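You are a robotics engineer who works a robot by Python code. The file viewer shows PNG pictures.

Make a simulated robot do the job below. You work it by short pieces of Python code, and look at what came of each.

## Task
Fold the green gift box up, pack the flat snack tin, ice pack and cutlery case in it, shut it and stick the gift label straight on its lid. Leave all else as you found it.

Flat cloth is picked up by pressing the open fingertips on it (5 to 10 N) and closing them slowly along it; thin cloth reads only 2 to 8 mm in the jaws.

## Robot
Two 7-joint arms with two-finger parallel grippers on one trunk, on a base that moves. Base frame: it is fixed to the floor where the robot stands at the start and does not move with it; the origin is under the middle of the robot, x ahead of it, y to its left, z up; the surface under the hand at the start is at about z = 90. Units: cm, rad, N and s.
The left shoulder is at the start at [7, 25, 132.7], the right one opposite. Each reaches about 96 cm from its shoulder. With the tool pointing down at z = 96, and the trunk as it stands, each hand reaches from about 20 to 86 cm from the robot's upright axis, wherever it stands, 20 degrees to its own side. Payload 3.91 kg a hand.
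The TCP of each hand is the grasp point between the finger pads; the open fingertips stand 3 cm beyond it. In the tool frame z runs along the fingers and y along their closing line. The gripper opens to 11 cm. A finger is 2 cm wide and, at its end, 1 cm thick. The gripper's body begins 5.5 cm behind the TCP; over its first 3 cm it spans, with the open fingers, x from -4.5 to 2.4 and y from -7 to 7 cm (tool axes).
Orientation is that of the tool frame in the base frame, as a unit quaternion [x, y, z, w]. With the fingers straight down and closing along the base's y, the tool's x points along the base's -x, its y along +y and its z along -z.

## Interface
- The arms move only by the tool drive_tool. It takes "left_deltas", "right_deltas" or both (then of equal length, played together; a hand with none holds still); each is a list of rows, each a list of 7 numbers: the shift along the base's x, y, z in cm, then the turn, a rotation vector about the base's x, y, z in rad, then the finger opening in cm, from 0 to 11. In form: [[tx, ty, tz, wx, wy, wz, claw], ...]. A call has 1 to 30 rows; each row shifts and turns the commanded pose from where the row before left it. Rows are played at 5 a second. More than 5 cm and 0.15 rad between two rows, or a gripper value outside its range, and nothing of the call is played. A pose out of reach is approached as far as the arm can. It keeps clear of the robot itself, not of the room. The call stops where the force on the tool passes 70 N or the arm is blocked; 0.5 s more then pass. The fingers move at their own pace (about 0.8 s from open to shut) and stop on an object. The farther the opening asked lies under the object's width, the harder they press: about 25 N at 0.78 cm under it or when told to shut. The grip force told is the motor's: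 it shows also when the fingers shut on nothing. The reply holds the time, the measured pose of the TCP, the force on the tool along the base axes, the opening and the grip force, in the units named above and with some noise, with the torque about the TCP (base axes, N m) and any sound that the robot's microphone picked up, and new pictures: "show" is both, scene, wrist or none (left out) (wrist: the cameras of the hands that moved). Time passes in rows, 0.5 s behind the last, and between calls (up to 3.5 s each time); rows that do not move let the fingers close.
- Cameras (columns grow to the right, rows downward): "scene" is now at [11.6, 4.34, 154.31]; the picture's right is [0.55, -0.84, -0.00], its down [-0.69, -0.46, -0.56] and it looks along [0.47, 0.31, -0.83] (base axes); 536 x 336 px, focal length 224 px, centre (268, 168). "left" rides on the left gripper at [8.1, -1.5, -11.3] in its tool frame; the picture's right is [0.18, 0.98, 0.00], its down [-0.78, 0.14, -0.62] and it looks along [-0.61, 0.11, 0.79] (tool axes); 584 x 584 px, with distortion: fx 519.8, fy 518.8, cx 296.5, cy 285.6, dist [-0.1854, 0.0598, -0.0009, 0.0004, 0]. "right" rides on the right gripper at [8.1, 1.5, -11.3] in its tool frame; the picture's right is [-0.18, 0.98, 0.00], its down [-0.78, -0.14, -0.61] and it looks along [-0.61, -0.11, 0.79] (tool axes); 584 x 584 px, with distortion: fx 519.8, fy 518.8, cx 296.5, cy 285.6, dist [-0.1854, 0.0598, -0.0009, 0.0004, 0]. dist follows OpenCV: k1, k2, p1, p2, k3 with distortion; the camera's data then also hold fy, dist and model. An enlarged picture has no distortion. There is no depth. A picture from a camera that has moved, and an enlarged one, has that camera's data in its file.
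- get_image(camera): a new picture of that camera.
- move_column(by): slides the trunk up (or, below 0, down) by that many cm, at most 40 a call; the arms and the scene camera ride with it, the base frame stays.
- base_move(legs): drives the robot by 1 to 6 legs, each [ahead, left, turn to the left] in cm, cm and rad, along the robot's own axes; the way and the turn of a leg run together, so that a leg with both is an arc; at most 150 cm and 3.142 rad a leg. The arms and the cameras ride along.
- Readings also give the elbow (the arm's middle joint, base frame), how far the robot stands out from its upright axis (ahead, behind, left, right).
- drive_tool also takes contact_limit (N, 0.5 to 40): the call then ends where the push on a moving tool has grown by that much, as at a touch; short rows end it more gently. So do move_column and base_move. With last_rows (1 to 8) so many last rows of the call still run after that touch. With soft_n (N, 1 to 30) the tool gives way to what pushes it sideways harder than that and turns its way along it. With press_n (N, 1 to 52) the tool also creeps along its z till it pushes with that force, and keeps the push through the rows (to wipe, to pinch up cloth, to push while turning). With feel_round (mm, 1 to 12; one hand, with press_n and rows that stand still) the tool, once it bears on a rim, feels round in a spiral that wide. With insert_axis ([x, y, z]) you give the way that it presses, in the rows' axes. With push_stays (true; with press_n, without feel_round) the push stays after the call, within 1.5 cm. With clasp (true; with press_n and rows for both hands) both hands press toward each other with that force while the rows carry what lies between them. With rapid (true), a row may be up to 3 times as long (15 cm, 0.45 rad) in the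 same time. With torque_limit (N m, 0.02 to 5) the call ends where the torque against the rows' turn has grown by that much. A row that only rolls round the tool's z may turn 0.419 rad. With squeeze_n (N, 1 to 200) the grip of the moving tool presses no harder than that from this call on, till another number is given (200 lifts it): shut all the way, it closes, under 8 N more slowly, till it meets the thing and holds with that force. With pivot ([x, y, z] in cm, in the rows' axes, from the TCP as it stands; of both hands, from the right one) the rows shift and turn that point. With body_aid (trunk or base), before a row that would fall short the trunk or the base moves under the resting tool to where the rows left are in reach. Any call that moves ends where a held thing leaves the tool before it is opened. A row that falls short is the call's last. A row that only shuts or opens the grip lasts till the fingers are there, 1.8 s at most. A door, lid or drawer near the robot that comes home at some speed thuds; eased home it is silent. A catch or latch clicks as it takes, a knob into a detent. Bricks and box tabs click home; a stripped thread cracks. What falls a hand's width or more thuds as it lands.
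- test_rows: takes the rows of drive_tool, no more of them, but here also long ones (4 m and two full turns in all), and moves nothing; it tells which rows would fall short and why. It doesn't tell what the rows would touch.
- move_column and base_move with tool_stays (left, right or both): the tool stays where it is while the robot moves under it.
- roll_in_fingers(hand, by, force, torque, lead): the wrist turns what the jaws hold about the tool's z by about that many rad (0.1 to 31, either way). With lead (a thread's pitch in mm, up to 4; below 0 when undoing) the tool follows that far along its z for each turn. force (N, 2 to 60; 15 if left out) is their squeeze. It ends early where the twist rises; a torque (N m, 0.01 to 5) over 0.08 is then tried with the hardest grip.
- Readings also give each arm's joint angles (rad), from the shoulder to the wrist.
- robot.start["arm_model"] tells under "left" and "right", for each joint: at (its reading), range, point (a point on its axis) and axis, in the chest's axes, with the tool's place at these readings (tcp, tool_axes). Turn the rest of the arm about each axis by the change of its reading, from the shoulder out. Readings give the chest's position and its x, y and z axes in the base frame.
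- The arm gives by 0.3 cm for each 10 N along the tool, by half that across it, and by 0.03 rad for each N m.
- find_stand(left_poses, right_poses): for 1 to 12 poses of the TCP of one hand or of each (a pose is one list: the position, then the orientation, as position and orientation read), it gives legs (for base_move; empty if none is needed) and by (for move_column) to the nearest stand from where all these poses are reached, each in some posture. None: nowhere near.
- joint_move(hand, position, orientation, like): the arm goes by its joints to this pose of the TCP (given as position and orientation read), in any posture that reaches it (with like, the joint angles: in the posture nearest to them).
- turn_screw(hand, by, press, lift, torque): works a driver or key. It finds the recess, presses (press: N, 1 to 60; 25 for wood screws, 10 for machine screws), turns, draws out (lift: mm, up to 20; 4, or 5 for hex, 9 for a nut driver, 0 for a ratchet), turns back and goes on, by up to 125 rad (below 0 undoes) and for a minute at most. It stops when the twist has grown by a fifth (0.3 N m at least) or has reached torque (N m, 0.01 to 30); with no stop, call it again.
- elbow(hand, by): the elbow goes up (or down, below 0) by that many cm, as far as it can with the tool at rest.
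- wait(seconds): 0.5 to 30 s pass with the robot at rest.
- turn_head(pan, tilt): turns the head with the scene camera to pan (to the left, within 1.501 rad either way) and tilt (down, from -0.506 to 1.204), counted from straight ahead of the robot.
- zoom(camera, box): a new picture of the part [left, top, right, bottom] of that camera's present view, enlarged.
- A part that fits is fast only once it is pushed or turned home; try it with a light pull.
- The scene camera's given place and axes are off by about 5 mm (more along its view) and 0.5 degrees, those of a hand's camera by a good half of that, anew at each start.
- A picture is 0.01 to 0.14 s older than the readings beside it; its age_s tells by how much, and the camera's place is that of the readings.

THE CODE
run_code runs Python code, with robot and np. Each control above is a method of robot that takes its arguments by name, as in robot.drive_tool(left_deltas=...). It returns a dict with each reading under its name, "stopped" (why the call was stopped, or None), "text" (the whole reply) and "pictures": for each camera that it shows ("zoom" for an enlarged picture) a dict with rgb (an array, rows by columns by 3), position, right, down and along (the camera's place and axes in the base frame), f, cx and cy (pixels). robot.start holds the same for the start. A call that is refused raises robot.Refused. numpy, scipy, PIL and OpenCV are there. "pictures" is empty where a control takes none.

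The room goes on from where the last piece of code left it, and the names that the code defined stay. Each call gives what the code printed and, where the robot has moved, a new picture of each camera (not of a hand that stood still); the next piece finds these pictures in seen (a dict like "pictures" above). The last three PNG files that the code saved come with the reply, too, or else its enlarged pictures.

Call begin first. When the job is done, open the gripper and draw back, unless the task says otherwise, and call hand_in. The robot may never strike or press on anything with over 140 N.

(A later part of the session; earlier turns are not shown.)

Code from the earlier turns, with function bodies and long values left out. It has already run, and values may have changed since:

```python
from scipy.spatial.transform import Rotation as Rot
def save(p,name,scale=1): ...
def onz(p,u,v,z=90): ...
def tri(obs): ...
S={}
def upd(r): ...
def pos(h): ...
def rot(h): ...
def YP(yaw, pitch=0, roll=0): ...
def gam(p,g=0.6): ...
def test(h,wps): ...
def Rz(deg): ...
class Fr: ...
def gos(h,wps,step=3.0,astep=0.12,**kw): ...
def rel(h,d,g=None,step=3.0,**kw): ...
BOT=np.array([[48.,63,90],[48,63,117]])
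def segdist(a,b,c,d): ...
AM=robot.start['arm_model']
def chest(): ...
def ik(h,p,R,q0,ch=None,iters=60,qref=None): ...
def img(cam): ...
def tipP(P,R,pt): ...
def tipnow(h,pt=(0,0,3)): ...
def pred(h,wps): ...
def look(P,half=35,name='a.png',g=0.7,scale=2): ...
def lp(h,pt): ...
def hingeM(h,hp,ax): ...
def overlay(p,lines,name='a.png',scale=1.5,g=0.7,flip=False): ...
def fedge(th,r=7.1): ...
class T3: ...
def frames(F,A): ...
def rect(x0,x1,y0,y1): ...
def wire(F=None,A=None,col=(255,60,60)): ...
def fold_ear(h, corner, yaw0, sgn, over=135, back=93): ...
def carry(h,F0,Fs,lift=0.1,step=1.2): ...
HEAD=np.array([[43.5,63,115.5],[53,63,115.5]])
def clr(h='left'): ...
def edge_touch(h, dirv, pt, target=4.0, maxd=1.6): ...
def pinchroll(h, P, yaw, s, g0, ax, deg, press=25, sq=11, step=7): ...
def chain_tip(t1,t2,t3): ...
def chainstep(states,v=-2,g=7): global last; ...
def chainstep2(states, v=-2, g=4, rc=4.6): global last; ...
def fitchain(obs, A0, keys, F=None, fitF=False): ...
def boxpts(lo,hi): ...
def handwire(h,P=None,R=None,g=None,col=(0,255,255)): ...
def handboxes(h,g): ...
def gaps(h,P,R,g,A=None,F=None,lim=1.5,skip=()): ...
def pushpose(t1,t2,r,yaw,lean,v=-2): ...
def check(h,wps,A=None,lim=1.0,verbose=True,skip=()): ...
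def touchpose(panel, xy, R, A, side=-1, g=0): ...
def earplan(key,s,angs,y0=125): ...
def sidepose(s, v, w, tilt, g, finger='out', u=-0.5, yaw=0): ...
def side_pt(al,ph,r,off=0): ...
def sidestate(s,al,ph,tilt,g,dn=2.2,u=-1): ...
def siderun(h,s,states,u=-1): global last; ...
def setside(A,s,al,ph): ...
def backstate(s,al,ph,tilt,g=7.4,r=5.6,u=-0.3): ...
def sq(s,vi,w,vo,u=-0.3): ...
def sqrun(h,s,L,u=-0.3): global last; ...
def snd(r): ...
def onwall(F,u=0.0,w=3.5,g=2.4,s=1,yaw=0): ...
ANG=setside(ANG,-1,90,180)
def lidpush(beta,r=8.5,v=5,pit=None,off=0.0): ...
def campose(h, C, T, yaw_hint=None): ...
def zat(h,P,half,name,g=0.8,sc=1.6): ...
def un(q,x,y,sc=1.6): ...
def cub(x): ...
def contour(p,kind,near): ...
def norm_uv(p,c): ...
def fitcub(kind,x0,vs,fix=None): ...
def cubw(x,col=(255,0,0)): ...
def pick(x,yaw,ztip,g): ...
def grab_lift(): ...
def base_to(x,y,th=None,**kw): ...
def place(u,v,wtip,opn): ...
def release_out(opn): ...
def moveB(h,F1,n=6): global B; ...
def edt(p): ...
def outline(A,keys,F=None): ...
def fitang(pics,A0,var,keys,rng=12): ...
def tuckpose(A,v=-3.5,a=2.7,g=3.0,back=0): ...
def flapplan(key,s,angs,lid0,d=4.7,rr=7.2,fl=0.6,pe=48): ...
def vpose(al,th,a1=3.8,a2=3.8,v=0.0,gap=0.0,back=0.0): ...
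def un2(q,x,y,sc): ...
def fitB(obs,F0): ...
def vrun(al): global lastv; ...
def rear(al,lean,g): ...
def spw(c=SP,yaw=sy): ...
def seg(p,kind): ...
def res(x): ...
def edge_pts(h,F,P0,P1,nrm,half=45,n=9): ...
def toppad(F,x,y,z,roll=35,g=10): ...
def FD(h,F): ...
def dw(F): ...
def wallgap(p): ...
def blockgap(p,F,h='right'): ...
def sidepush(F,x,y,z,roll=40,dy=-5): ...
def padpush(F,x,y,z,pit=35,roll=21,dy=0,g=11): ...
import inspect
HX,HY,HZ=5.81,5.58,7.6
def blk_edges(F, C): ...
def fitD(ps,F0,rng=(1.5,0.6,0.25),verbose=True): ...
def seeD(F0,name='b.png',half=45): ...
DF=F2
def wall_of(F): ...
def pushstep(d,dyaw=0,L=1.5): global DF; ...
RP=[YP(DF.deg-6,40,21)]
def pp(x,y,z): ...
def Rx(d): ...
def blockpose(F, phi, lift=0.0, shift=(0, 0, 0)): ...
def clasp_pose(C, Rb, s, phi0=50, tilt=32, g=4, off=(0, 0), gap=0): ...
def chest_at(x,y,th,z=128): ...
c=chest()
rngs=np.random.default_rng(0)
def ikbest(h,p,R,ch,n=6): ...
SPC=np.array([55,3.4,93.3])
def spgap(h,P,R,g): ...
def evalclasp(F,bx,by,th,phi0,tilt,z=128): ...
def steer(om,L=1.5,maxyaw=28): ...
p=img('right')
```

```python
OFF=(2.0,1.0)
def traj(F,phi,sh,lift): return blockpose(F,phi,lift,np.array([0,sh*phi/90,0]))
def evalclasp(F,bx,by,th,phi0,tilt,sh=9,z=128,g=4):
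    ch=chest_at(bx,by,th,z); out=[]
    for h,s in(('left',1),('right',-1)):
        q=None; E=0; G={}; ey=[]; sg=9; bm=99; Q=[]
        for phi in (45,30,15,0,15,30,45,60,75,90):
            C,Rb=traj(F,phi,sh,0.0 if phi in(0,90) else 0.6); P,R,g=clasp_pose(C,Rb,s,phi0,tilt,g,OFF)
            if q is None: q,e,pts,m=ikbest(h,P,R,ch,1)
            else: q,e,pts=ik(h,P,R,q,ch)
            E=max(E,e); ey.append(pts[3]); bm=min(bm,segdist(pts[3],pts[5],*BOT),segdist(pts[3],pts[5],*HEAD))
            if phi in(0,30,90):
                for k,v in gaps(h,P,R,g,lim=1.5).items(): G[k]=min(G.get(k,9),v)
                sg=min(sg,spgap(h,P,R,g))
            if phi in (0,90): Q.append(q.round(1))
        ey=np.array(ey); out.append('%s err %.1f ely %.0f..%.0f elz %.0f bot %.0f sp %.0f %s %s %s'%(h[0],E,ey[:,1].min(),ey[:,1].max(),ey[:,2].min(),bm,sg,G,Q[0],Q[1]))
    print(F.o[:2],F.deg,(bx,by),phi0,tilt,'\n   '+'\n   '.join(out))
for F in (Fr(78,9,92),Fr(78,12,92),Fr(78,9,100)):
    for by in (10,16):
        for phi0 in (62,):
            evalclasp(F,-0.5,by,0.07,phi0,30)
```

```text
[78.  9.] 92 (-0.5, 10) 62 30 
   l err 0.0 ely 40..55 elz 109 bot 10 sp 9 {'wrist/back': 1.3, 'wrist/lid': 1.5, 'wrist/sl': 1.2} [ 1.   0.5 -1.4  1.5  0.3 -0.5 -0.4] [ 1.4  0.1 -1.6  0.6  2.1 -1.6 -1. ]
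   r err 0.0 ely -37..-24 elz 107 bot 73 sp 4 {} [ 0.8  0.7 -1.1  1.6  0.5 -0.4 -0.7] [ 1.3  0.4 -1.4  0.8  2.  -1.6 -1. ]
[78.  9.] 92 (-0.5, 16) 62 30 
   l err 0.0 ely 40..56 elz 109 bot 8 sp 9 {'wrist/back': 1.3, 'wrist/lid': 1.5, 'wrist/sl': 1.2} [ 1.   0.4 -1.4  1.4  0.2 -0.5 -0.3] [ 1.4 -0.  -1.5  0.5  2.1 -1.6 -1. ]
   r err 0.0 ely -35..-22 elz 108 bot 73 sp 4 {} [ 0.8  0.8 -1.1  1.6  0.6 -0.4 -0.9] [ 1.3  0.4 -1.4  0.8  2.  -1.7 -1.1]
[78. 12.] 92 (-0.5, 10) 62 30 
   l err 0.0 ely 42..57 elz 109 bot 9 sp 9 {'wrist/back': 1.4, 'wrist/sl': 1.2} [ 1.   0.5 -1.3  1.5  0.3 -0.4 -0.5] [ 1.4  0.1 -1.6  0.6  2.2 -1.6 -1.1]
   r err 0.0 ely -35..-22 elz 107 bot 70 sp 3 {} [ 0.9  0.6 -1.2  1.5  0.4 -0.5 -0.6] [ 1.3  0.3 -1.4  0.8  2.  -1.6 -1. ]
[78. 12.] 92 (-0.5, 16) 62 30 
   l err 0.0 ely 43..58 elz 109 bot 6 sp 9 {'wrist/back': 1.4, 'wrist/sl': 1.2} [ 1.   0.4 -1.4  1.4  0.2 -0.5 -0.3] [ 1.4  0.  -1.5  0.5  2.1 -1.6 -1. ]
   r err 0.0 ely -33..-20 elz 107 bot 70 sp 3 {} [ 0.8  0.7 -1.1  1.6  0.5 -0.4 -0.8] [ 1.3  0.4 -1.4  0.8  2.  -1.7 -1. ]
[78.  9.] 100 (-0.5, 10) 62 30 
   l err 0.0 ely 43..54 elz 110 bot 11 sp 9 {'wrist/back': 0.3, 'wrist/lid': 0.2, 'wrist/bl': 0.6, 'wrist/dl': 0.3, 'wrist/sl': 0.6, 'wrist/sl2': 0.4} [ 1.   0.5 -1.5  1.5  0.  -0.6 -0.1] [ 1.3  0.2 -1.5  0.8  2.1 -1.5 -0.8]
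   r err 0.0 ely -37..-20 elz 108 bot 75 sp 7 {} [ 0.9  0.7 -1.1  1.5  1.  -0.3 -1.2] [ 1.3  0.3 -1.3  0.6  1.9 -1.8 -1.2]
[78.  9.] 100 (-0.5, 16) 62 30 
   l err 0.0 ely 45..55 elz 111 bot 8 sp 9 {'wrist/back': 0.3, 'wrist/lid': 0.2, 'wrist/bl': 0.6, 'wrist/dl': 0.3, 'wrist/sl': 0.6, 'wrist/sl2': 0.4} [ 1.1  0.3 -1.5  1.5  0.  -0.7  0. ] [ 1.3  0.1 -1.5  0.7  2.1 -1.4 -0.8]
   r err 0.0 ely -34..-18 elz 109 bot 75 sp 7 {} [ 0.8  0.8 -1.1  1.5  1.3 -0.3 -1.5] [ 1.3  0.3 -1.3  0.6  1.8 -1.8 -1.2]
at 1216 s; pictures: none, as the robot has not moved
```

```python
def elbows(h,P,R,ch,n=60):
    out=[]; rg=np.array(AM[h]['range'])
    for i in range(n):
        q0=np.array([1.0,0.5,-1.0,1.3,0.5,-0.5,-0.5])+rngs.normal(0,1,7)*np.array([0.6,0.5,0.9,0.2,0.6,0.3,0.6])
        q,e,pts=ik(h,P,R,q0,ch)
        if e<0.2: out.append((pts[3],q,min(segdist(pts[3],pts[5],*BOT),segdist(pts[3],pts[5],*HEAD))))
    out.sort(key=lambda o:o[0][2]); res=[]; last=-9
    for o in out:
        if o[0][2]-last>3.5: res.append('(%.0f,%.0f,%.0f%s)'%(*o[0],' b%.0f'%o[2] if h=='left' else '')); last=o[0][2]
    return ' '.join(res)
F=Fr(78,10,92)
for bx,by,z in((-2,16,128),(-2,16,138),(-2,20,138)):
    ch=chest_at(bx,by,0.07,z); print(bx,by,z)
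    for h,s in(('left',1),('right',-1)):
        for phi in (0,90):
            C,Rb=traj(F,phi,10,0); P,R,g=clasp_pose(C,Rb,s,60,28,4,OFF)
            print('  ',h,phi,elbows(h,P,R,ch,40))
```

```text
-2 16 128
   left 0 (25,36,95 b32) (30,48,99 b23) (32,52,103 b19) (34,54,106 b16) (36,55,110 b12) (38,55,114 b10) (40,55,119 b10) (43,45,132 b23)
   left 90 (42,34,120 b29)
   right 0 (25,-11,93) (27,-23,97) (30,-28,101) (31,-31,105) (33,-33,109) (35,-33,113) (37,-33,117) (38,-33,121)
   right 90 (43,-15,112) (44,-19,117) (45,-19,121) (46,-19,125) (46,-15,130)
-2 16 138
   left 0 (23,37,104 b32) (29,48,108 b23) (32,50,111 b18) (34,52,115 b14) (37,52,120 b13) (40,51,124 b16)
   left 90 
   right 0 (23,-5,102) (27,-24,107) (30,-28,111) (32,-30,115) (35,-30,119) (38,-30,124) (43,7,134)
   right 90 (43,-10,120) (44,-14,124) (45,-14,128)
-2 20 138
   left 0 (28,46,106 b25) (31,50,110 b18) (34,52,113 b14) (36,53,117 b12) (39,53,121 b13) (43,47,130 b21)
   left 90 
   right 0 (24,-16,103) (28,10,107) (28,-25,111) (30,-27,115) (33,-28,118) (35,-28,122)
   right 90 (43,-8,120) (44,-12,124) (45,-12,127)
at 1216 s; pictures: none, as the robot has not moved
```

```python
RP=[YP(DF.deg-2,40,21)]
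W=[pp(1.5,-6.6,6.2),pp(4.0,-6.6,6.2),pp(4.0,-5.9,6.2)]
for w in W: print(wallgap(w),blockgap(w,DF))
r=gos('right',W,step=1,contact_limit=6,quiet=True)
for i in range(6):
    if not steer(6.0,L=1.2,maxyaw=45): break
    if DF.deg>55: break
p=img('right'); overlay(p,dw(DF),'c.png',1.5,flip=True)
p=look(DF.w([0,0,3]),45,None); overlay(p,dw(DF),'b.png',2)
```

```text
(15.3, 9.9) {'tip1': 1.1, 'tip-1': 1.0}
(15.8, 7.5) {'tip1': 1.0, 'tip-1': 1.1}
(16.4, 7.6) {'tip1': 1.0, 'tip-1': 0.4, 'fin-1': 1.1}
[79.15  0.9 ] 20.4 tip [ 2.8 -5.8  6.2] [ 2.  -3.8  0.9] wall [ 9.9  6.7 12.7 17.9] (16.7, 8.5) el -21 None
[77.88  1.43] 28.0 tip [ 2.9 -5.6  6. ] [ 2.2 -4.9 -0.1] wall [12.   7.5 15.2 18.1] (16.0, 8.9) el -21 None
[76.98  2.25] 34.0 tip [ 2.4 -5.7  6.3] [ 0.9 -4.  -1.4] wall [13.7  8.1 17.1 18.2] (15.7, 9.7) el -21 None
[76.04  2.69] 37.6 tip [ 2.4 -5.4  6.4] [ 2.6 -6.3  0.3] wall [15.1  8.9 18.6 18.6] (15.3, 10.5) el -21 None
[75.14  3.47] 41.0 tip [ 2.1 -5.4  6.2] [ 0.8 -5.   1.3] wall [16.4  9.7 20.  19. ] (15.1, 11.4) el -21 None
[73.74  4.23] 45.3 tip [ 2.1 -5.6  6. ] [ 0.8 -5.5  0.7] wall [18.3 11.  22.  19.7] (15.4, 12.3) el -21 None
at 1225 s; pictures: scene, right, c.png, b.png
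```

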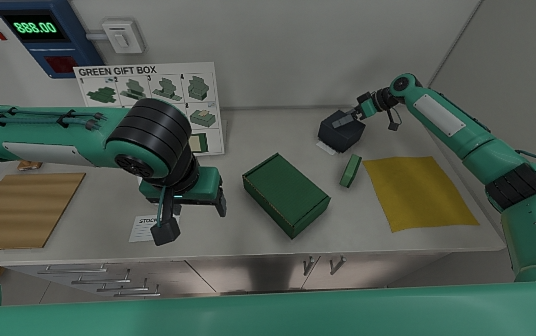

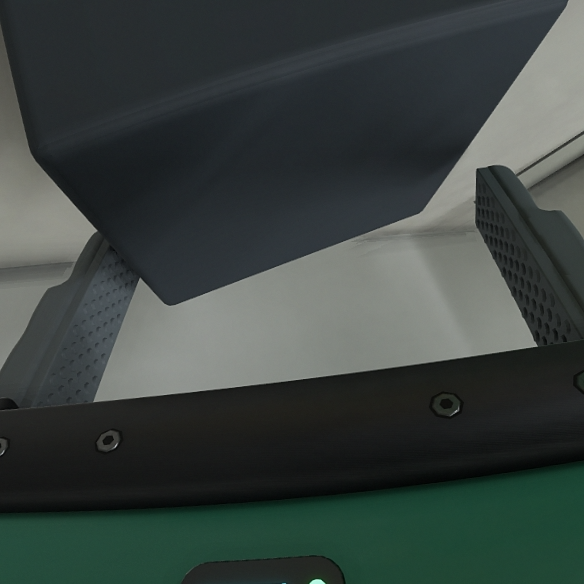

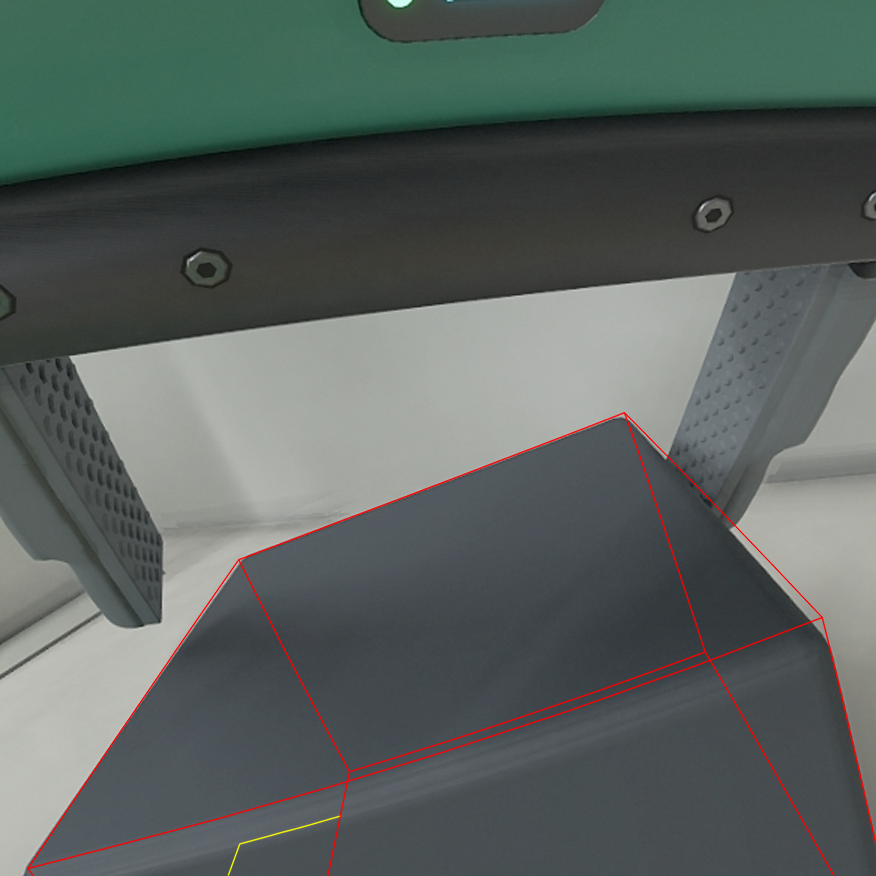

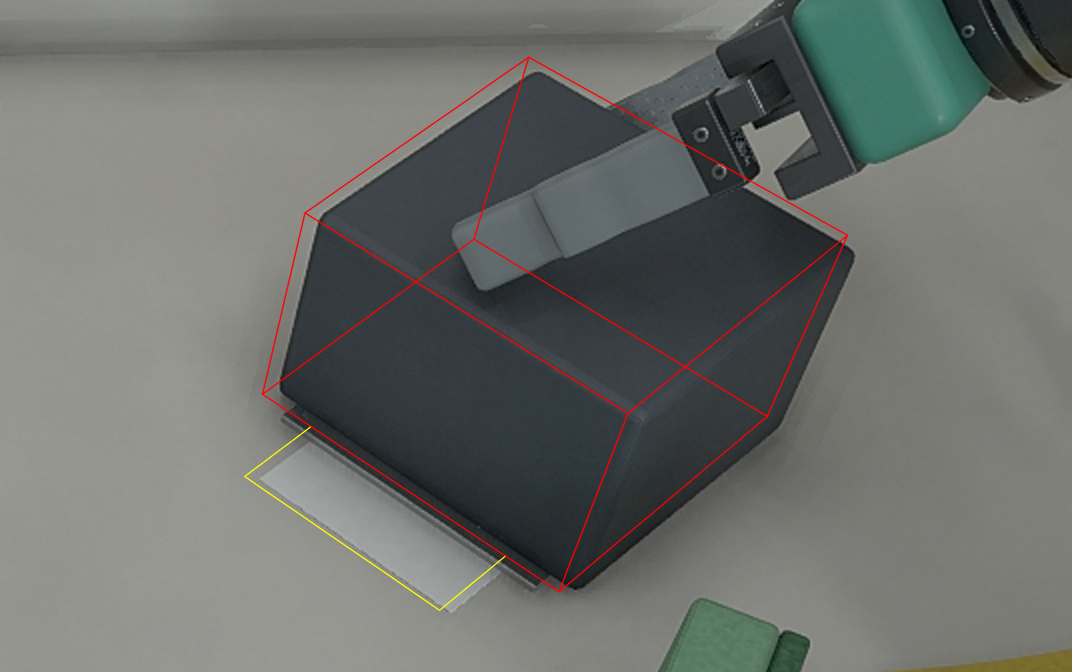

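```python
W=[pp(2.1,-7,6.4),pp(2.1,-7,12.5)]
def fpush(F,y,z=4.5,gap=0.6,pit=32,dy=0,s=-1):
    R=YP(F.deg+dy+(0 if s<0 else 180),pit); return (tipP(F.w([s*(HX+gap),y,z]),R,(-1,0,3)),R,0)
W+=[fpush(DF,-2.6,12.5,1.0),fpush(DF,-2.6,4.5,1.0)]
for w in W: print(blockgap(w,DF),spgap('right',*w))
check('right',W)
r=gos('right',W[:3],step=2.5)
print(S['right_elbow'])
r=gos('right',W[3:],step=1.5,contact_limit=6)
p=img('right'); F2=fitD([p],DF); overlay(p,dw(F2),'c.png',1.5,flip=True)
F3=seeD(DF)
```

```text
{} 9.0
{} 9.0
{} 9.0
{'tip1': 1.0, 'tip-1': 1.0} 5.6
check right ikerr 0.0 elbow y -28 bottle 67 {}
t=1227.5 stop=None
 right p=[ 69.02  -4.1  104.55] z=[ 0.37  0.38 -0.85] y=[-0.71  0.7   0.01] F=[-0.1, 0.0, 0.0] T=[-0.05, 0.02, -0.01] w=0.00 g=19.7 el=[ 29. -29. 118.]
[29.27, -28.71, 118.15]
t=1231.3 stop=None
 right p=[69.19 -4.14 96.47] z=[ 0.37  0.38 -0.85] y=[-0.71  0.7   0.  ] F=[-1.0, -0.5, -0.6] T=[0.01, 0.03, 0.02] w=0.00 g=19.8 el=[ 29. -28. 116.]
fitD [73.63  4.11 45.97] n 36 med 0.019
fitD [73.2   4.02 44.51] n 55 med 0.054
at 1231 s; pictures: scene, right, c.png, b.png
```

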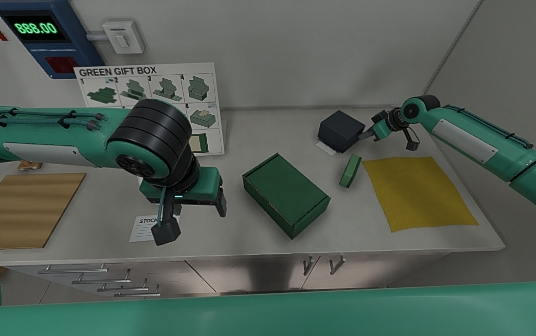

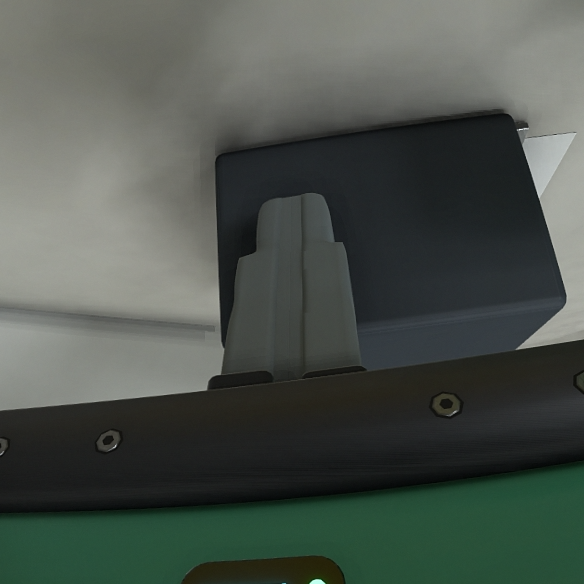

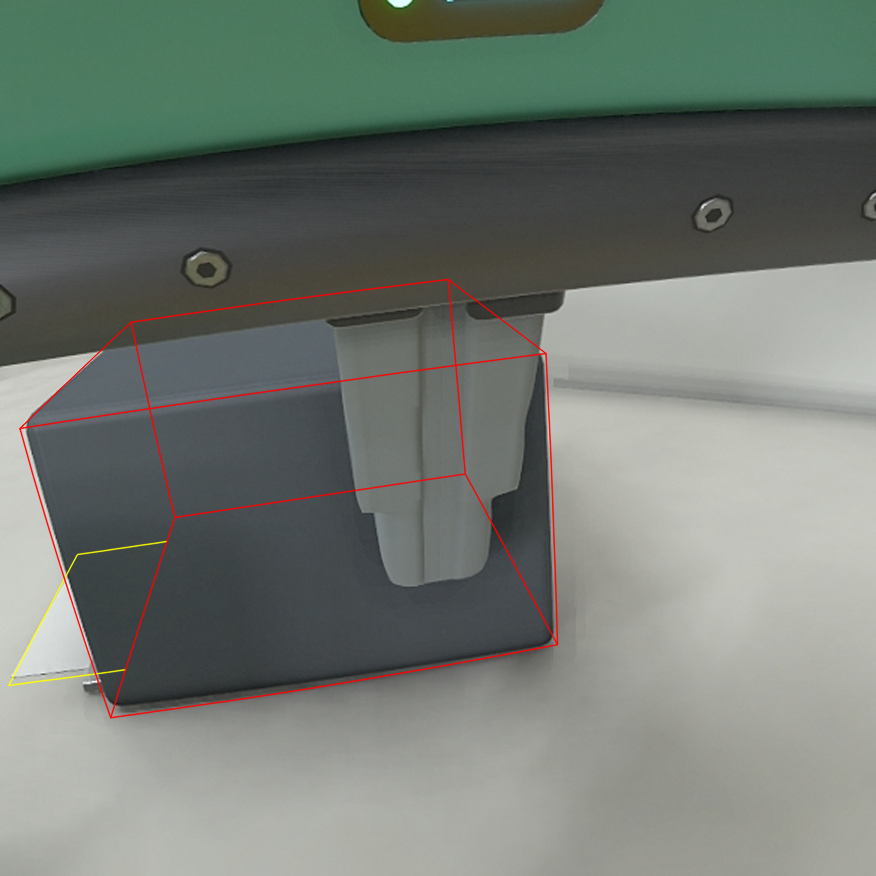

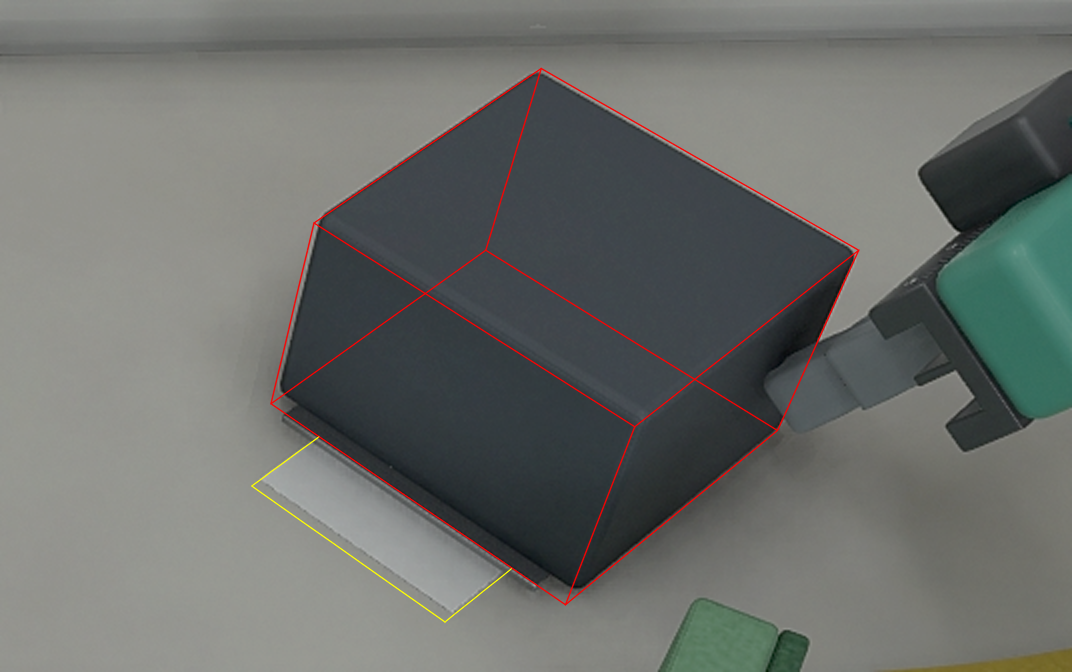

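```python
DF=F2
def fstep(h,s,a=0,L=1.3,exp=5,pit=32,dy=0,z=4.5):
    # push face s with closed tips, direction a deg off the normal (positive = to the left)
    global DF
    t=tipnow(h,(-1,0,3)); t[2]=90+z; base=DF.deg+(0 if s<0 else 180)
    v=Rz(base+a).apply([1,0,0]); R=YP(base+dy+exp*L*0.7,pit); w=(tipP(t+v*(L+0.15),R,(-1,0,3)),R,0)
    wg=wallgap(w); e=check(h,[w],verbose=False)
    if min(wg)<0.8 or e[0]>0.3 or (h=='right' and e[1]<-29.5) or (h=='left' and e[2]<10): print('no',wg,e); return False
    r=gos(h,[w],step=0.5,quiet=True,contact_limit=12)
    o=DF.o+v*L*0.7
    DF=fitD([img(h)],Fr(o[0],o[1],DF.deg+exp*L*0.7),verbose=False)
    print(DF.o[:2].round(2),round(DF.deg,1),'tip',DF.l(tipnow(h,(-1,0,3))).round(1),FD(h,DF),'el',np.round(S[h+'_elbow']),r['stopped'])
    return not r['bad']
for i in range(9):
    if not fstep('right',-1,a=5): break
    if DF.deg>88: break
p=img('right'); overlay(p,dw(DF),'c.png',1.5,flip=True)
```

```text
[74.19  4.72] 50.2 tip [-6.7 -2.1  4.4] [-7.3  0.3  0.6] el [ 30. -27. 115.] None
[75.13  5.43] 53.7 tip [-6.3 -1.4  4.5] [-6.5 -0.6  0.1] el [ 32. -26. 115.] None
[75.92  6.61] 55.9 tip [-6.4 -1.   4.7] [-6.5 -0.3  0.3] el [ 32. -25. 115.] None
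[76.71  7.78] 54.6 tip [-6.3 -1.1  4.4] [-5.1 -0.7  0. ] el [ 33. -24. 115.] None
[77.44  9.14] 55.4 tip [-6.3 -1.   4.5] [-5.6 -1.   0.3] el [ 34. -23. 115.] None
[78.41 10.31] 55.1 tip [-6.5 -0.8  4.4] [-6.5  0.   0.9] el [ 35. -22. 115.] None
[79.18 11.66] 55.4 tip [-6.4 -0.8  4.5] [-6.3 -1.3  0.3] el [ 36. -21. 114.] None
[79.87 12.67] 55.7 tip [-6.4 -0.5  4.7] [-7.7  0.2 -1. ] el [ 37. -20. 114.] None
[80.88 14.19] 54.9 tip [-6.5 -0.6  4.4] [-5.9  0.4 -0.2] el [ 38. -18. 114.] None
at 1241 s; pictures: scene, right, c.png
```

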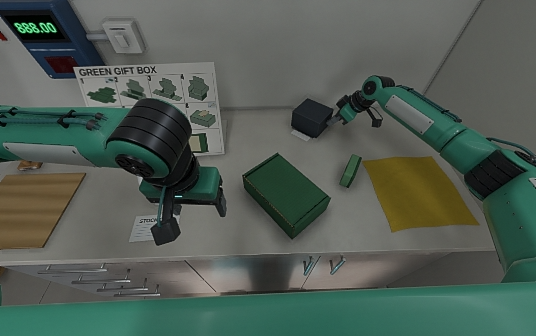

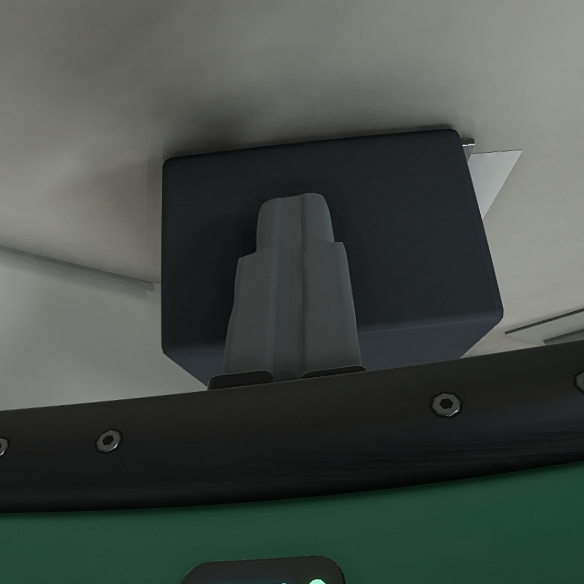

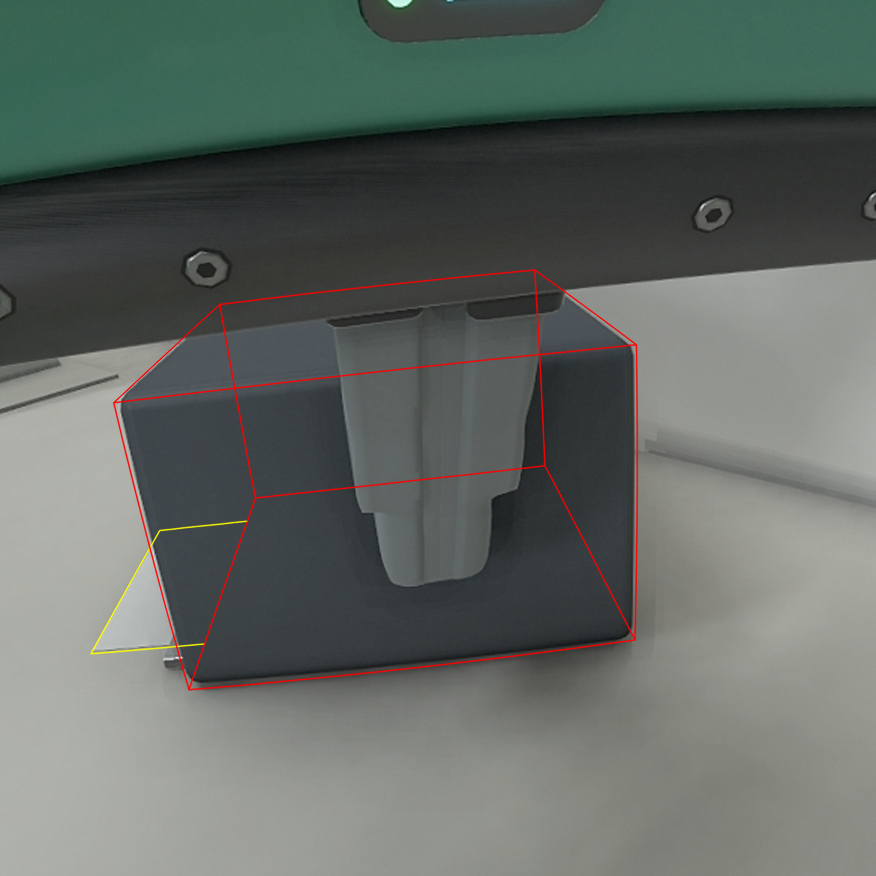

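```python
W=[fpush(DF,-0.6,4.5,2.5),(np.array([72,-1,106.]),YP(55,32),0)]
check('right',W); r=gos('right',W,step=2.5)
base_to(-1.5,17.5,0.07,tool_stays='right'); print(S['right_elbow'],S['left_elbow'],pos('left'))
def lpush(F,y,z=4.5,gap=0.6,fw=45,tilt=30,deg=95,g=0):
    R=Rz(deg)*Rx(-fw)*YP(180,tilt); return (tipP(F.w([HX+gap,y,z]),R,(-1,0,3)),R,g)
W=[(np.array([55,33,113.]),YP(-30,25),0),lpush(DF,3.6,12,2.5,deg=85),lpush(DF,3.6,4.5,2.0,deg=85)]
for w in W: print(blockgap(w,DF,'left'))
check('left',W); pred('left',W); print(test('left',W))
```

```text
check right ikerr 0.0 elbow y -25 bottle 64 {}
t=1242.9 stop=None
 right p=[ 72.02  -0.85 105.94] z=[ 0.31  0.43 -0.85] y=[-0.82  0.57 -0.  ] F=[-0.1, -0.4, -0.1] T=[-0.01, -0.02, -0.05] w=0.00 g=19.1 el=[ 33. -26. 118.]
base None [-1.47, 17.36, 0.066]
[37.21, -31.93, 117.46] [34.4, 68.38, 125.34] [ 31.66  32.17 113.03]
{}
{}
{}
check left ikerr 0.0 elbow y 55 bottle 6 {}
 pred left err 0.00 q [ 1.41  0.74 -1.32  2.01  1.26 -1.4   0.66] elbow [ 33.  70. 124.] wrist [ 48.  37. 130.] bottle 14.1
 pred left err 0.00 q [ 1.3   0.34 -1.42  1.06  1.5  -0.6  -1.33] elbow [ 40.  57. 118.] wrist [ 71.  36. 115.] bottle 9.8
 pred left err 0.00 q [ 1.2   0.29 -1.42  0.97  1.52 -0.51 -1.44] elbow [ 39.  55. 114.] wrist [ 70.  36. 108.] bottle 11.5
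every row is in reach
None
at 1245 s; pictures: scene, right, left
```

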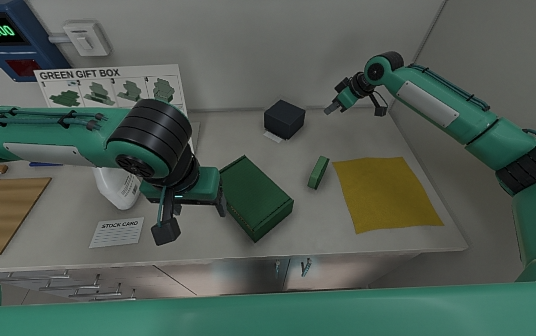

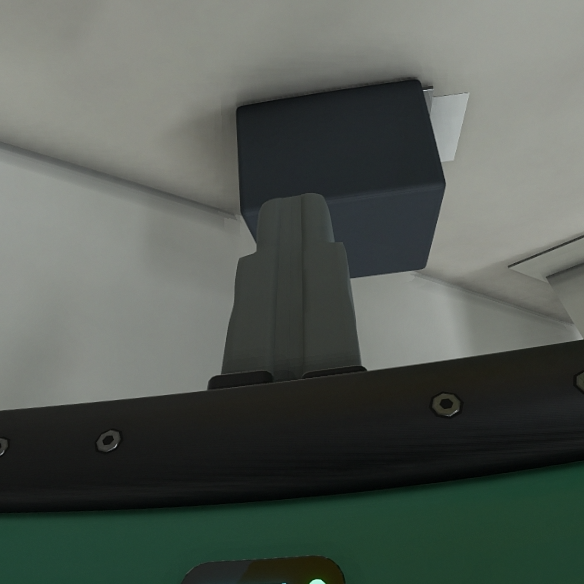

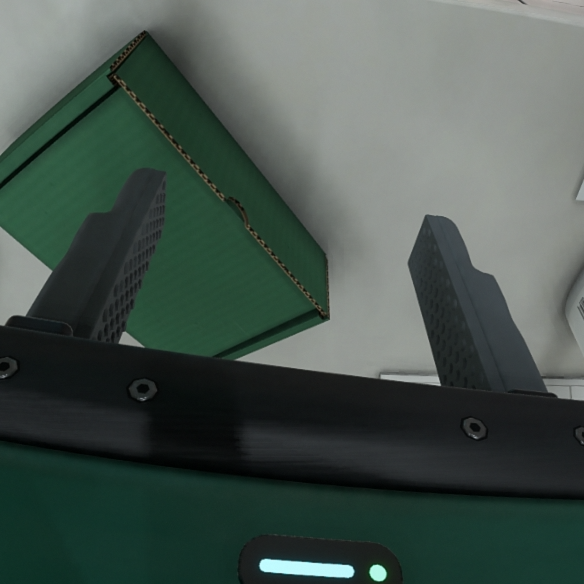

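```python
r=upd(robot.move_column(by=7,tool_stays='right')); print(r['stopped'],S['chest position'],S['right_elbow'],S['left_elbow'],pos('left'))
r=upd(robot.elbow(hand='right',by=-8)); print(r['text'][:200]); print(S['right_elbow'])
W=[(np.array([55,30,120.]),YP(-30,25),0),lpush(DF,3.6,15,2.5,deg=85),lpush(DF,3.6,4.5,2.0,deg=85)]
check('left',W); pred('left',W)
```

```text
None [-0.93, 17.5, 134.71] [36.02, -31.33, 121.46] [34.64, 68.45, 132.55] [ 31.55  32.05 120.01]
time: 1248.5
left_position: [31.54, 32.06, 120.04]
left_orientation: [0.007, 0.999, -0.001, 0.041]
left_wrist_force: [-0.4, 0.0, -1.1]
left_wrist_torque: [-0.01, 0.01, 0.01]
left_grip_width: 7.98
left
[34.58, -27.22, 113.8]
check left ikerr 0.0 elbow y 52 bottle 11 {}
 pred left err 0.00 q [ 1.43  0.67 -1.34  2.    1.24 -1.42  0.72] elbow [ 34.  68. 131.] wrist [ 48.  34. 137.] bottle 18.7
 pred left err 0.00 q [ 1.27  0.32 -1.46  1.01  1.55 -0.54 -1.4 ] elbow [ 40.  56. 124.] wrist [ 71.  36. 118.] bottle 12.2
 pred left err 0.00 q [ 1.11  0.23 -1.4   0.81  1.65 -0.45 -1.67] elbow [ 39.  52. 118.] wrist [ 70.  36. 108.] bottle 14.1
at 1249 s; pictures: scene, left
```

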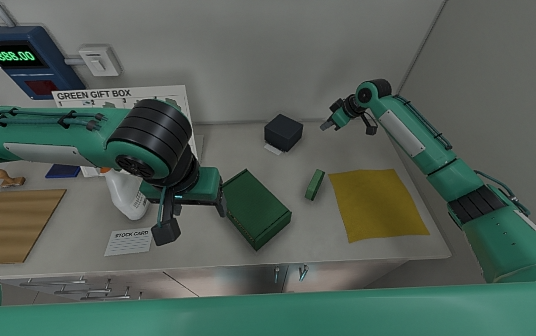

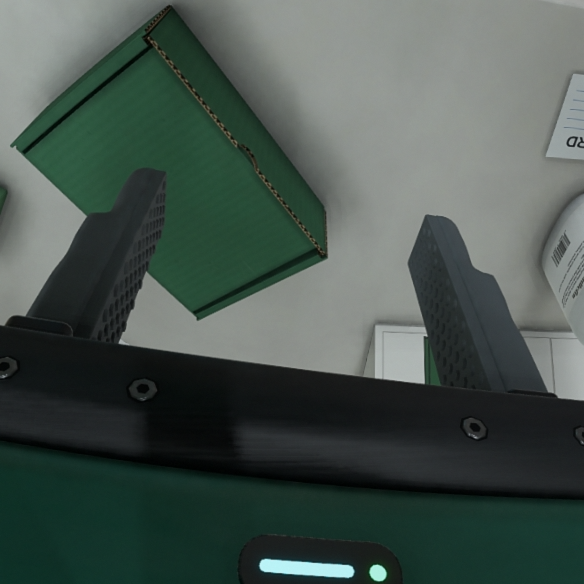

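```python
p0=robot.start['pictures']['scene']; p1=img('scene')
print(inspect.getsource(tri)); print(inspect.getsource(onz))
print('top',tri([(p0,(271.5,37.8)),(p1,(185.3,85))]))
print('bot',onz(p0,(255.5,120.5),90.3), onz(p0,(275,96),90.3))
save(gam(p1,0.8),'a.png',2)
```

```text
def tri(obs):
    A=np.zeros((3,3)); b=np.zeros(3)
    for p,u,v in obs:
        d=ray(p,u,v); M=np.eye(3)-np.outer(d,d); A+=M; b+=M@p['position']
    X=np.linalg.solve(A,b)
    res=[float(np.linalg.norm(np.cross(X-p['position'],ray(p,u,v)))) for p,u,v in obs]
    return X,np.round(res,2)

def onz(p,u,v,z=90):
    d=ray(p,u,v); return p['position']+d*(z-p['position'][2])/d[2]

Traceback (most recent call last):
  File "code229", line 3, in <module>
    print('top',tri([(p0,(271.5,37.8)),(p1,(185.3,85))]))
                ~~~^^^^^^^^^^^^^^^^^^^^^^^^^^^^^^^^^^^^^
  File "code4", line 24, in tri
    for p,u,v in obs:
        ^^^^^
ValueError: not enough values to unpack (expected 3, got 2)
at 1249 s; pictures: none, as the robot has not moved
```

```python
print('top',tri([(p0,271.5,37.8),(p1,185.3,85)]))
print('bot',onz(p0,255.5,120.5,90.3), onz(p0,275,96,90.3))
save(gam(p1,0.8),'a.png',2)
```

```text
top (array([ 81.76,  49.13, 114.02]), array([0.14, 0.14]))
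bot [64.22 45.04 90.3 ] [81.42 46.63 90.3 ]
at 1249 s; pictures: a.png
```

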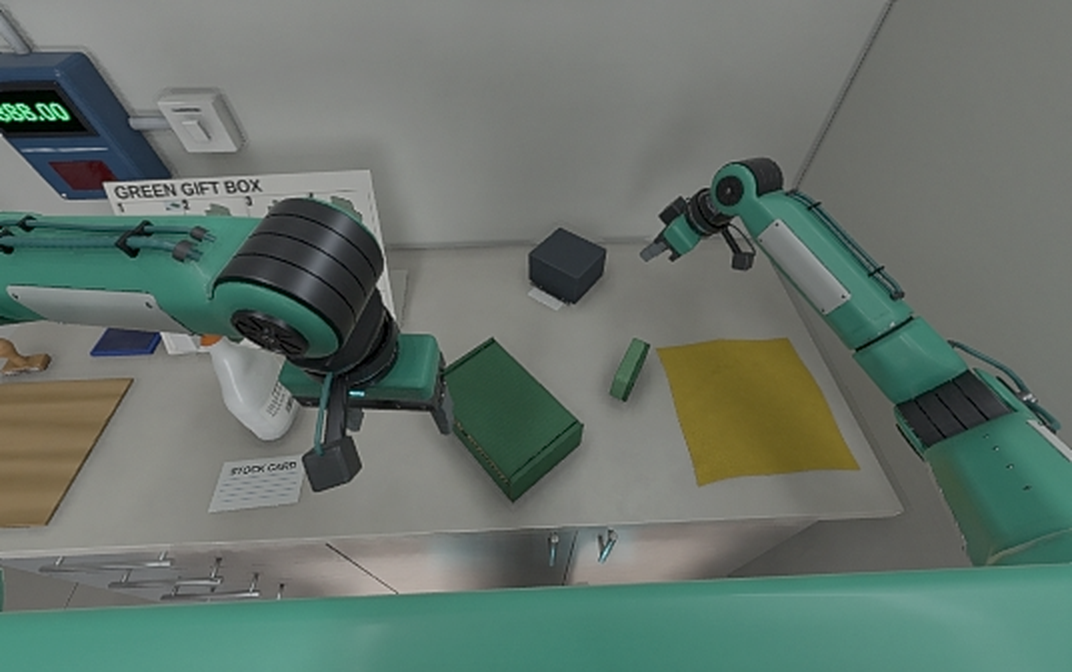

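```python
r=gos('left',W[:1],step=3); print(clr())
r=gos('left',[((W[0][0]+W[1][0])/2+[0,0,3],Rot.from_rotvec((W[1][1]*W[0][1].inv()).as_rotvec()/2)*W[0][1],0)],step=3); print(clr())
r=gos('left',W[1:2],step=3); print(clr())
DF=fitD([img('right'),img('left')],DF)
W[2]=lpush(DF,3.6,4.5,2.0,deg=85)
r=gos('left',W[2:],step=2,contact_limit=6); print(clr())
p=img('left'); overlay(p,dw(DF),'c.png',1.5,flip=True)
```

```text
t=1251.1 stop=None
 left p=[ 55.1   30.07 120.15] z=[ 0.37 -0.21 -0.9 ] y=[ 0.5   0.87 -0.  ] F=[0.0, 0.2, -1.0] T=[-0.03, -0.01, -0.01] w=0.00 g=17.2 el=[ 34.  68. 131.]
(18.1, 33.1)
t=1253.0 stop=None
 left p=[ 68.27  27.85 115.99] z=[ 0.55 -0.34 -0.77] y=[0.81 0.46 0.37] F=[0.1, 0.0, -0.6] T=[-0.02, -0.03, 0.05] w=0.00 g=17.7 el=[ 37.  65. 129.]
(14.8, 32.8)
t=1255.5 stop=None
 left p=[ 81.31  25.26 106.67] z=[ 0.56 -0.55 -0.61] y=[ 0.71 -0.06  0.7 ] F=[0.1, 0.3, 0.8] T=[-0.05, -0.01, 0.02] w=0.00 g=17.6 el=[ 40.  57. 123.]
(10.9, 32.6)
fitD [80.75 13.62 52.57] n 100 med 0.08
t=1260.2 stop=None
 left p=[81.56 24.68 95.8 ] z=[ 0.56 -0.55 -0.61] y=[ 0.7  -0.07  0.71] F=[-0.6, -0.2, 0.4] T=[-0.01, -0.02, 0.01] w=0.00 g=16.7 el=[ 39.  52. 117.]
(12.1, 34.0)
at 1260 s; pictures: scene, left, c.png
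```

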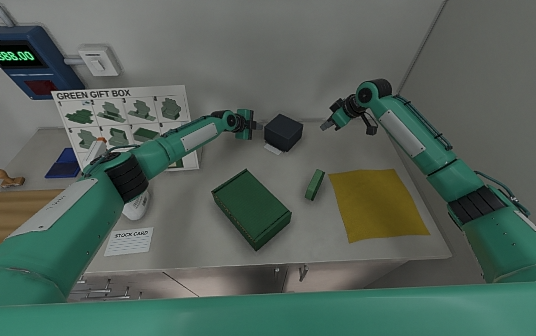

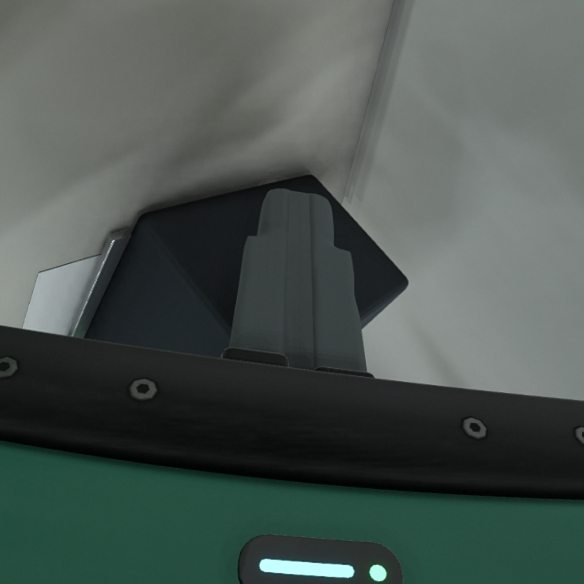

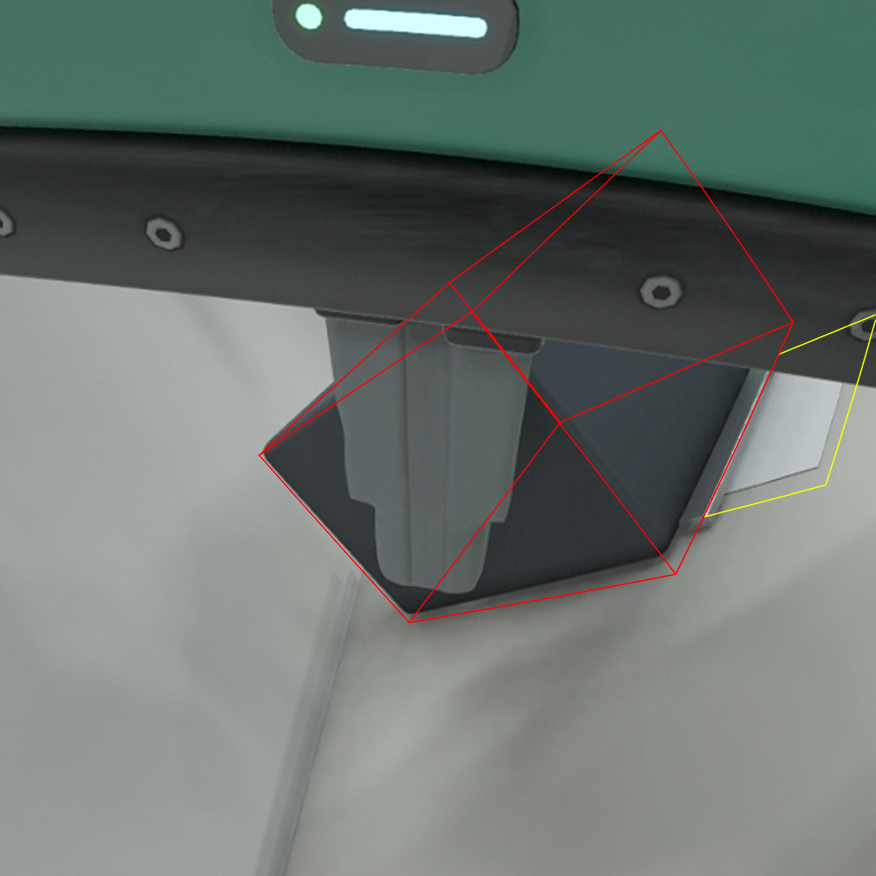

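```python
DF=fitD([img('right')],DF)
print(DF.l(tipnow('left',(-1,0,3))),blockgap((pos('left'),rot('left'),0),DF,'left'))
last=DF.deg; dd=0
for i in range(10):
    v=Rz(DF.deg+180+5).apply([1,0,0])
    r=rel('left',v*1.1,step=0.5,quiet=True,contact_limit=12)
    o=DF.o+v*(0.5 if i>0 else 0)
    DF=fitD([img('right')],Fr(o[0],o[1],DF.deg+dd),verbose=False); dd=DF.deg-last; last=DF.deg
    print(DF.o[:2].round(2),round(DF.deg,1),'tip',DF.l(tipnow('left',(-1,0,3))).round(1),FD('left',DF),clr()[0],r['stopped'])
    if r['bad'] or DF.deg>89 or DF.l(tipnow('left',(-1,0,3)))[1]>5.2 or clr()[0]<10.5: break
p=img('right'); overlay(p,dw(DF),'c.png',1.5,flip=True)
```

```text
fitD [80.86 13.89 53.69] n 62 med 0.027
[7.85 3.33 4.32] {}
[80.86 13.88] 53.6 tip [6.5 3.3 4.3] [-0.1  0.1  0.7] 11.9 None
[80.78 13.86] 53.7 tip [6.  3.1 4.2] [ 5.2 -1.4  2.1] 12.1 None
[80.47 12.98] 57.9 tip [6.  3.  4.1] [5.9 2.1 1. ] 12.0 None
[80.4  12.15] 61.8 tip [5.8 3.  4.2] [6.9 2.7 0.4] 12.3 None
[80.26 11.09] 64.0 tip [5.8 3.  4.2] [ 6.1  3.2 -0.3] 12.5 None
[80.14 10.22] 66.7 tip [5.9 3.1 4.2] [ 4.2  2.1 -1.1] 12.9 None
[80.03  9.5 ] 68.8 tip [5.8 2.9 4.3] [6.5 4.1 0.5] 13.2 None
[80.04  8.13] 74.3 tip [5.8 2.5 4. ] [ 3.8 -0.1  0.4] 13.6 None
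[79.88  7.52] 78.6 tip [5.9 2.2 4.4] [ 7.  -0.4 -0.8] 13.8 None
[79.64  6.58] 84.1 tip [5.8 1.4 4.2] [6.4 0.7 0.8] 15.0 None
at 1271 s; pictures: scene, left, c.png
```

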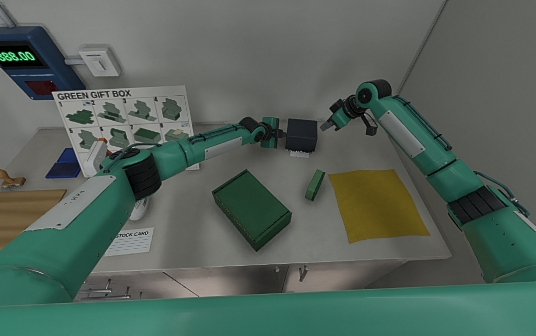

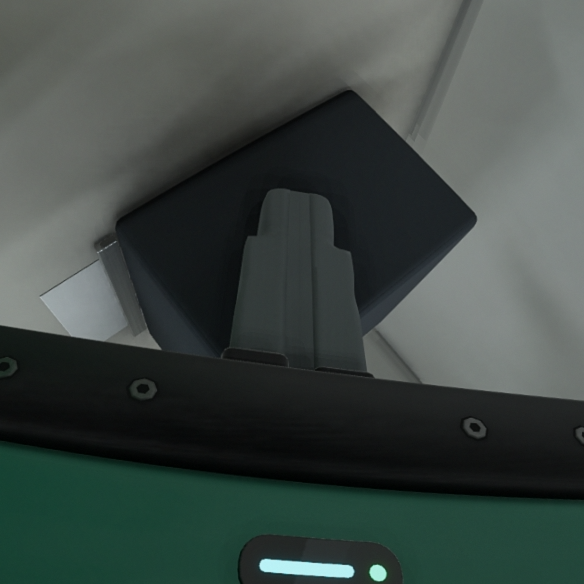

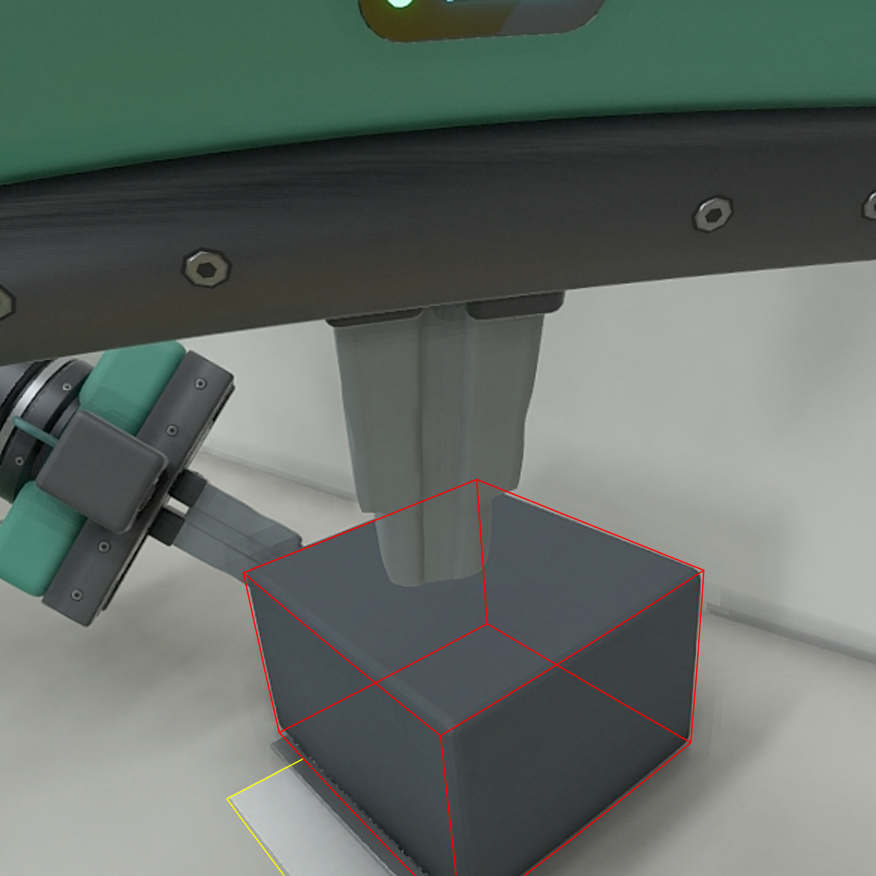

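```python
OFF=(1.3,0.5); PH0=53; TILT=28; GC=3.6
def cp(F,phi,s,gap=0,lift=0,sh=0):
    C,Rb=blockpose(F,phi,lift,np.array([0,sh,0])); return clasp_pose(C,Rb,s,PH0,TILT,GC,OFF,gap)
FC=Fr(79.6,10.5,92)
wl=cp(FC,0,1,1.5)
r=gos('left',[(pos('left')+DF.d([2,0,0]),rot('left'),0),wl],step=2); print(clr())
wr=cp(Fr(79.6,6.6,92),0,-1,1.8)
W=[(wr[0]+[0,-1,7],wr[1],GC),wr]
check('right',W); pred('right',W); print([spgap('right',*w) for w in W],blockgap(wr,DF))
for h,s in(('left',1),('right',-1)):
    W2=([] if h=='left' else W)+[cp(FC,ph,s,0,0.5,10*ph/75) for ph in (0,25,50,75)]
    check(h,W2); pred(h,W2)
```

```text
t=1273.0 stop=None
 left p=[75.99 19.54 95.77] z=[ 0.72 -0.45 -0.53] y=[0.6  0.02 0.8 ] F=[-0.8, -1.0, 0.3] T=[-0.03, 0.02, -0.02] w=3.60 g=0.1 el=[ 36.  53. 114.]
(12.4, 37.4)
check right ikerr 0.0 elbow y -30 bottle 69 {}
 pred right err 0.00 q [ 0.73  0.71 -0.79  1.42  1.1  -0.61 -1.41] elbow [ 31. -31. 112.] wrist [ 64. -14. 113.] bottle 78.4
 pred right err 0.00 q [ 0.68  0.64 -0.82  1.3   1.14 -0.49 -1.52] elbow [ 31. -29. 110.] wrist [ 64. -13. 106.] bottle 77.4
[9.0, 8.9] {}
check left ikerr 0.0 elbow y 40 bottle 11 {}
 pred left err 0.00 q [ 0.99  0.23 -1.35  1.13  0.5  -0.45 -0.61] elbow [ 36.  52. 114.] wrist [ 63.  27. 106.] bottle 15.9
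 pred left err 0.00 q [ 1.19  0.24 -1.48  1.13  1.22 -0.73 -0.82] elbow [ 40.  53. 121.] wrist [ 66.  27. 114.] bottle 13.7
 pred left err 0.00 q [ 1.24  0.15 -1.4   0.91  1.61 -1.11 -0.97] elbow [ 41.  49. 122.] wrist [ 71.  27. 117.] bottle 16.4
 pred left err 0.00 q [ 1.27 -0.09 -1.35  0.38  1.83 -1.52 -1.12] elbow [ 42.  40. 124.] wrist [ 76.  27. 116.] bottle 24.9
check right ikerr 0.0 elbow y -30 bottle 65 {}
 pred right err 0.00 q [ 0.73  0.71 -0.79  1.42  1.1  -0.61 -1.41] elbow [ 31. -31. 112.] wrist [ 64. -14. 113.] bottle 78.4
 pred right err 0.00 q [ 0.68  0.64 -0.82  1.3   1.14 -0.49 -1.52] elbow [ 31. -29. 110.] wrist [ 64. -13. 106.] bottle 77.4
 pred right err 0.00 q [ 0.69  0.55 -0.82  1.32  0.93 -0.53 -1.35] elbow [ 32. -25. 109.] wrist [ 64.  -7. 106.] bottle 71.8
 pred right err 0.00 q [ 0.83  0.56 -0.84  1.32  1.14 -1.01 -1.22] elbow [ 35. -26. 112.] wrist [ 67.  -7. 114.] bottle 72.5
 pred right err 0.00 q [ 0.97  0.49 -0.87  1.14  1.35 -1.4  -1.15] elbow [ 39. -23. 115.] wrist [ 72.  -7. 117.] bottle 73.8
 pred right err 0.00 q [ 1.07  0.36 -0.9   0.79  1.5  -1.73 -1.12] elbow [ 42. -18. 118.] wrist [ 77.  -7. 116.] bottle 75.2
at 1273 s; pictures: scene, left
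```

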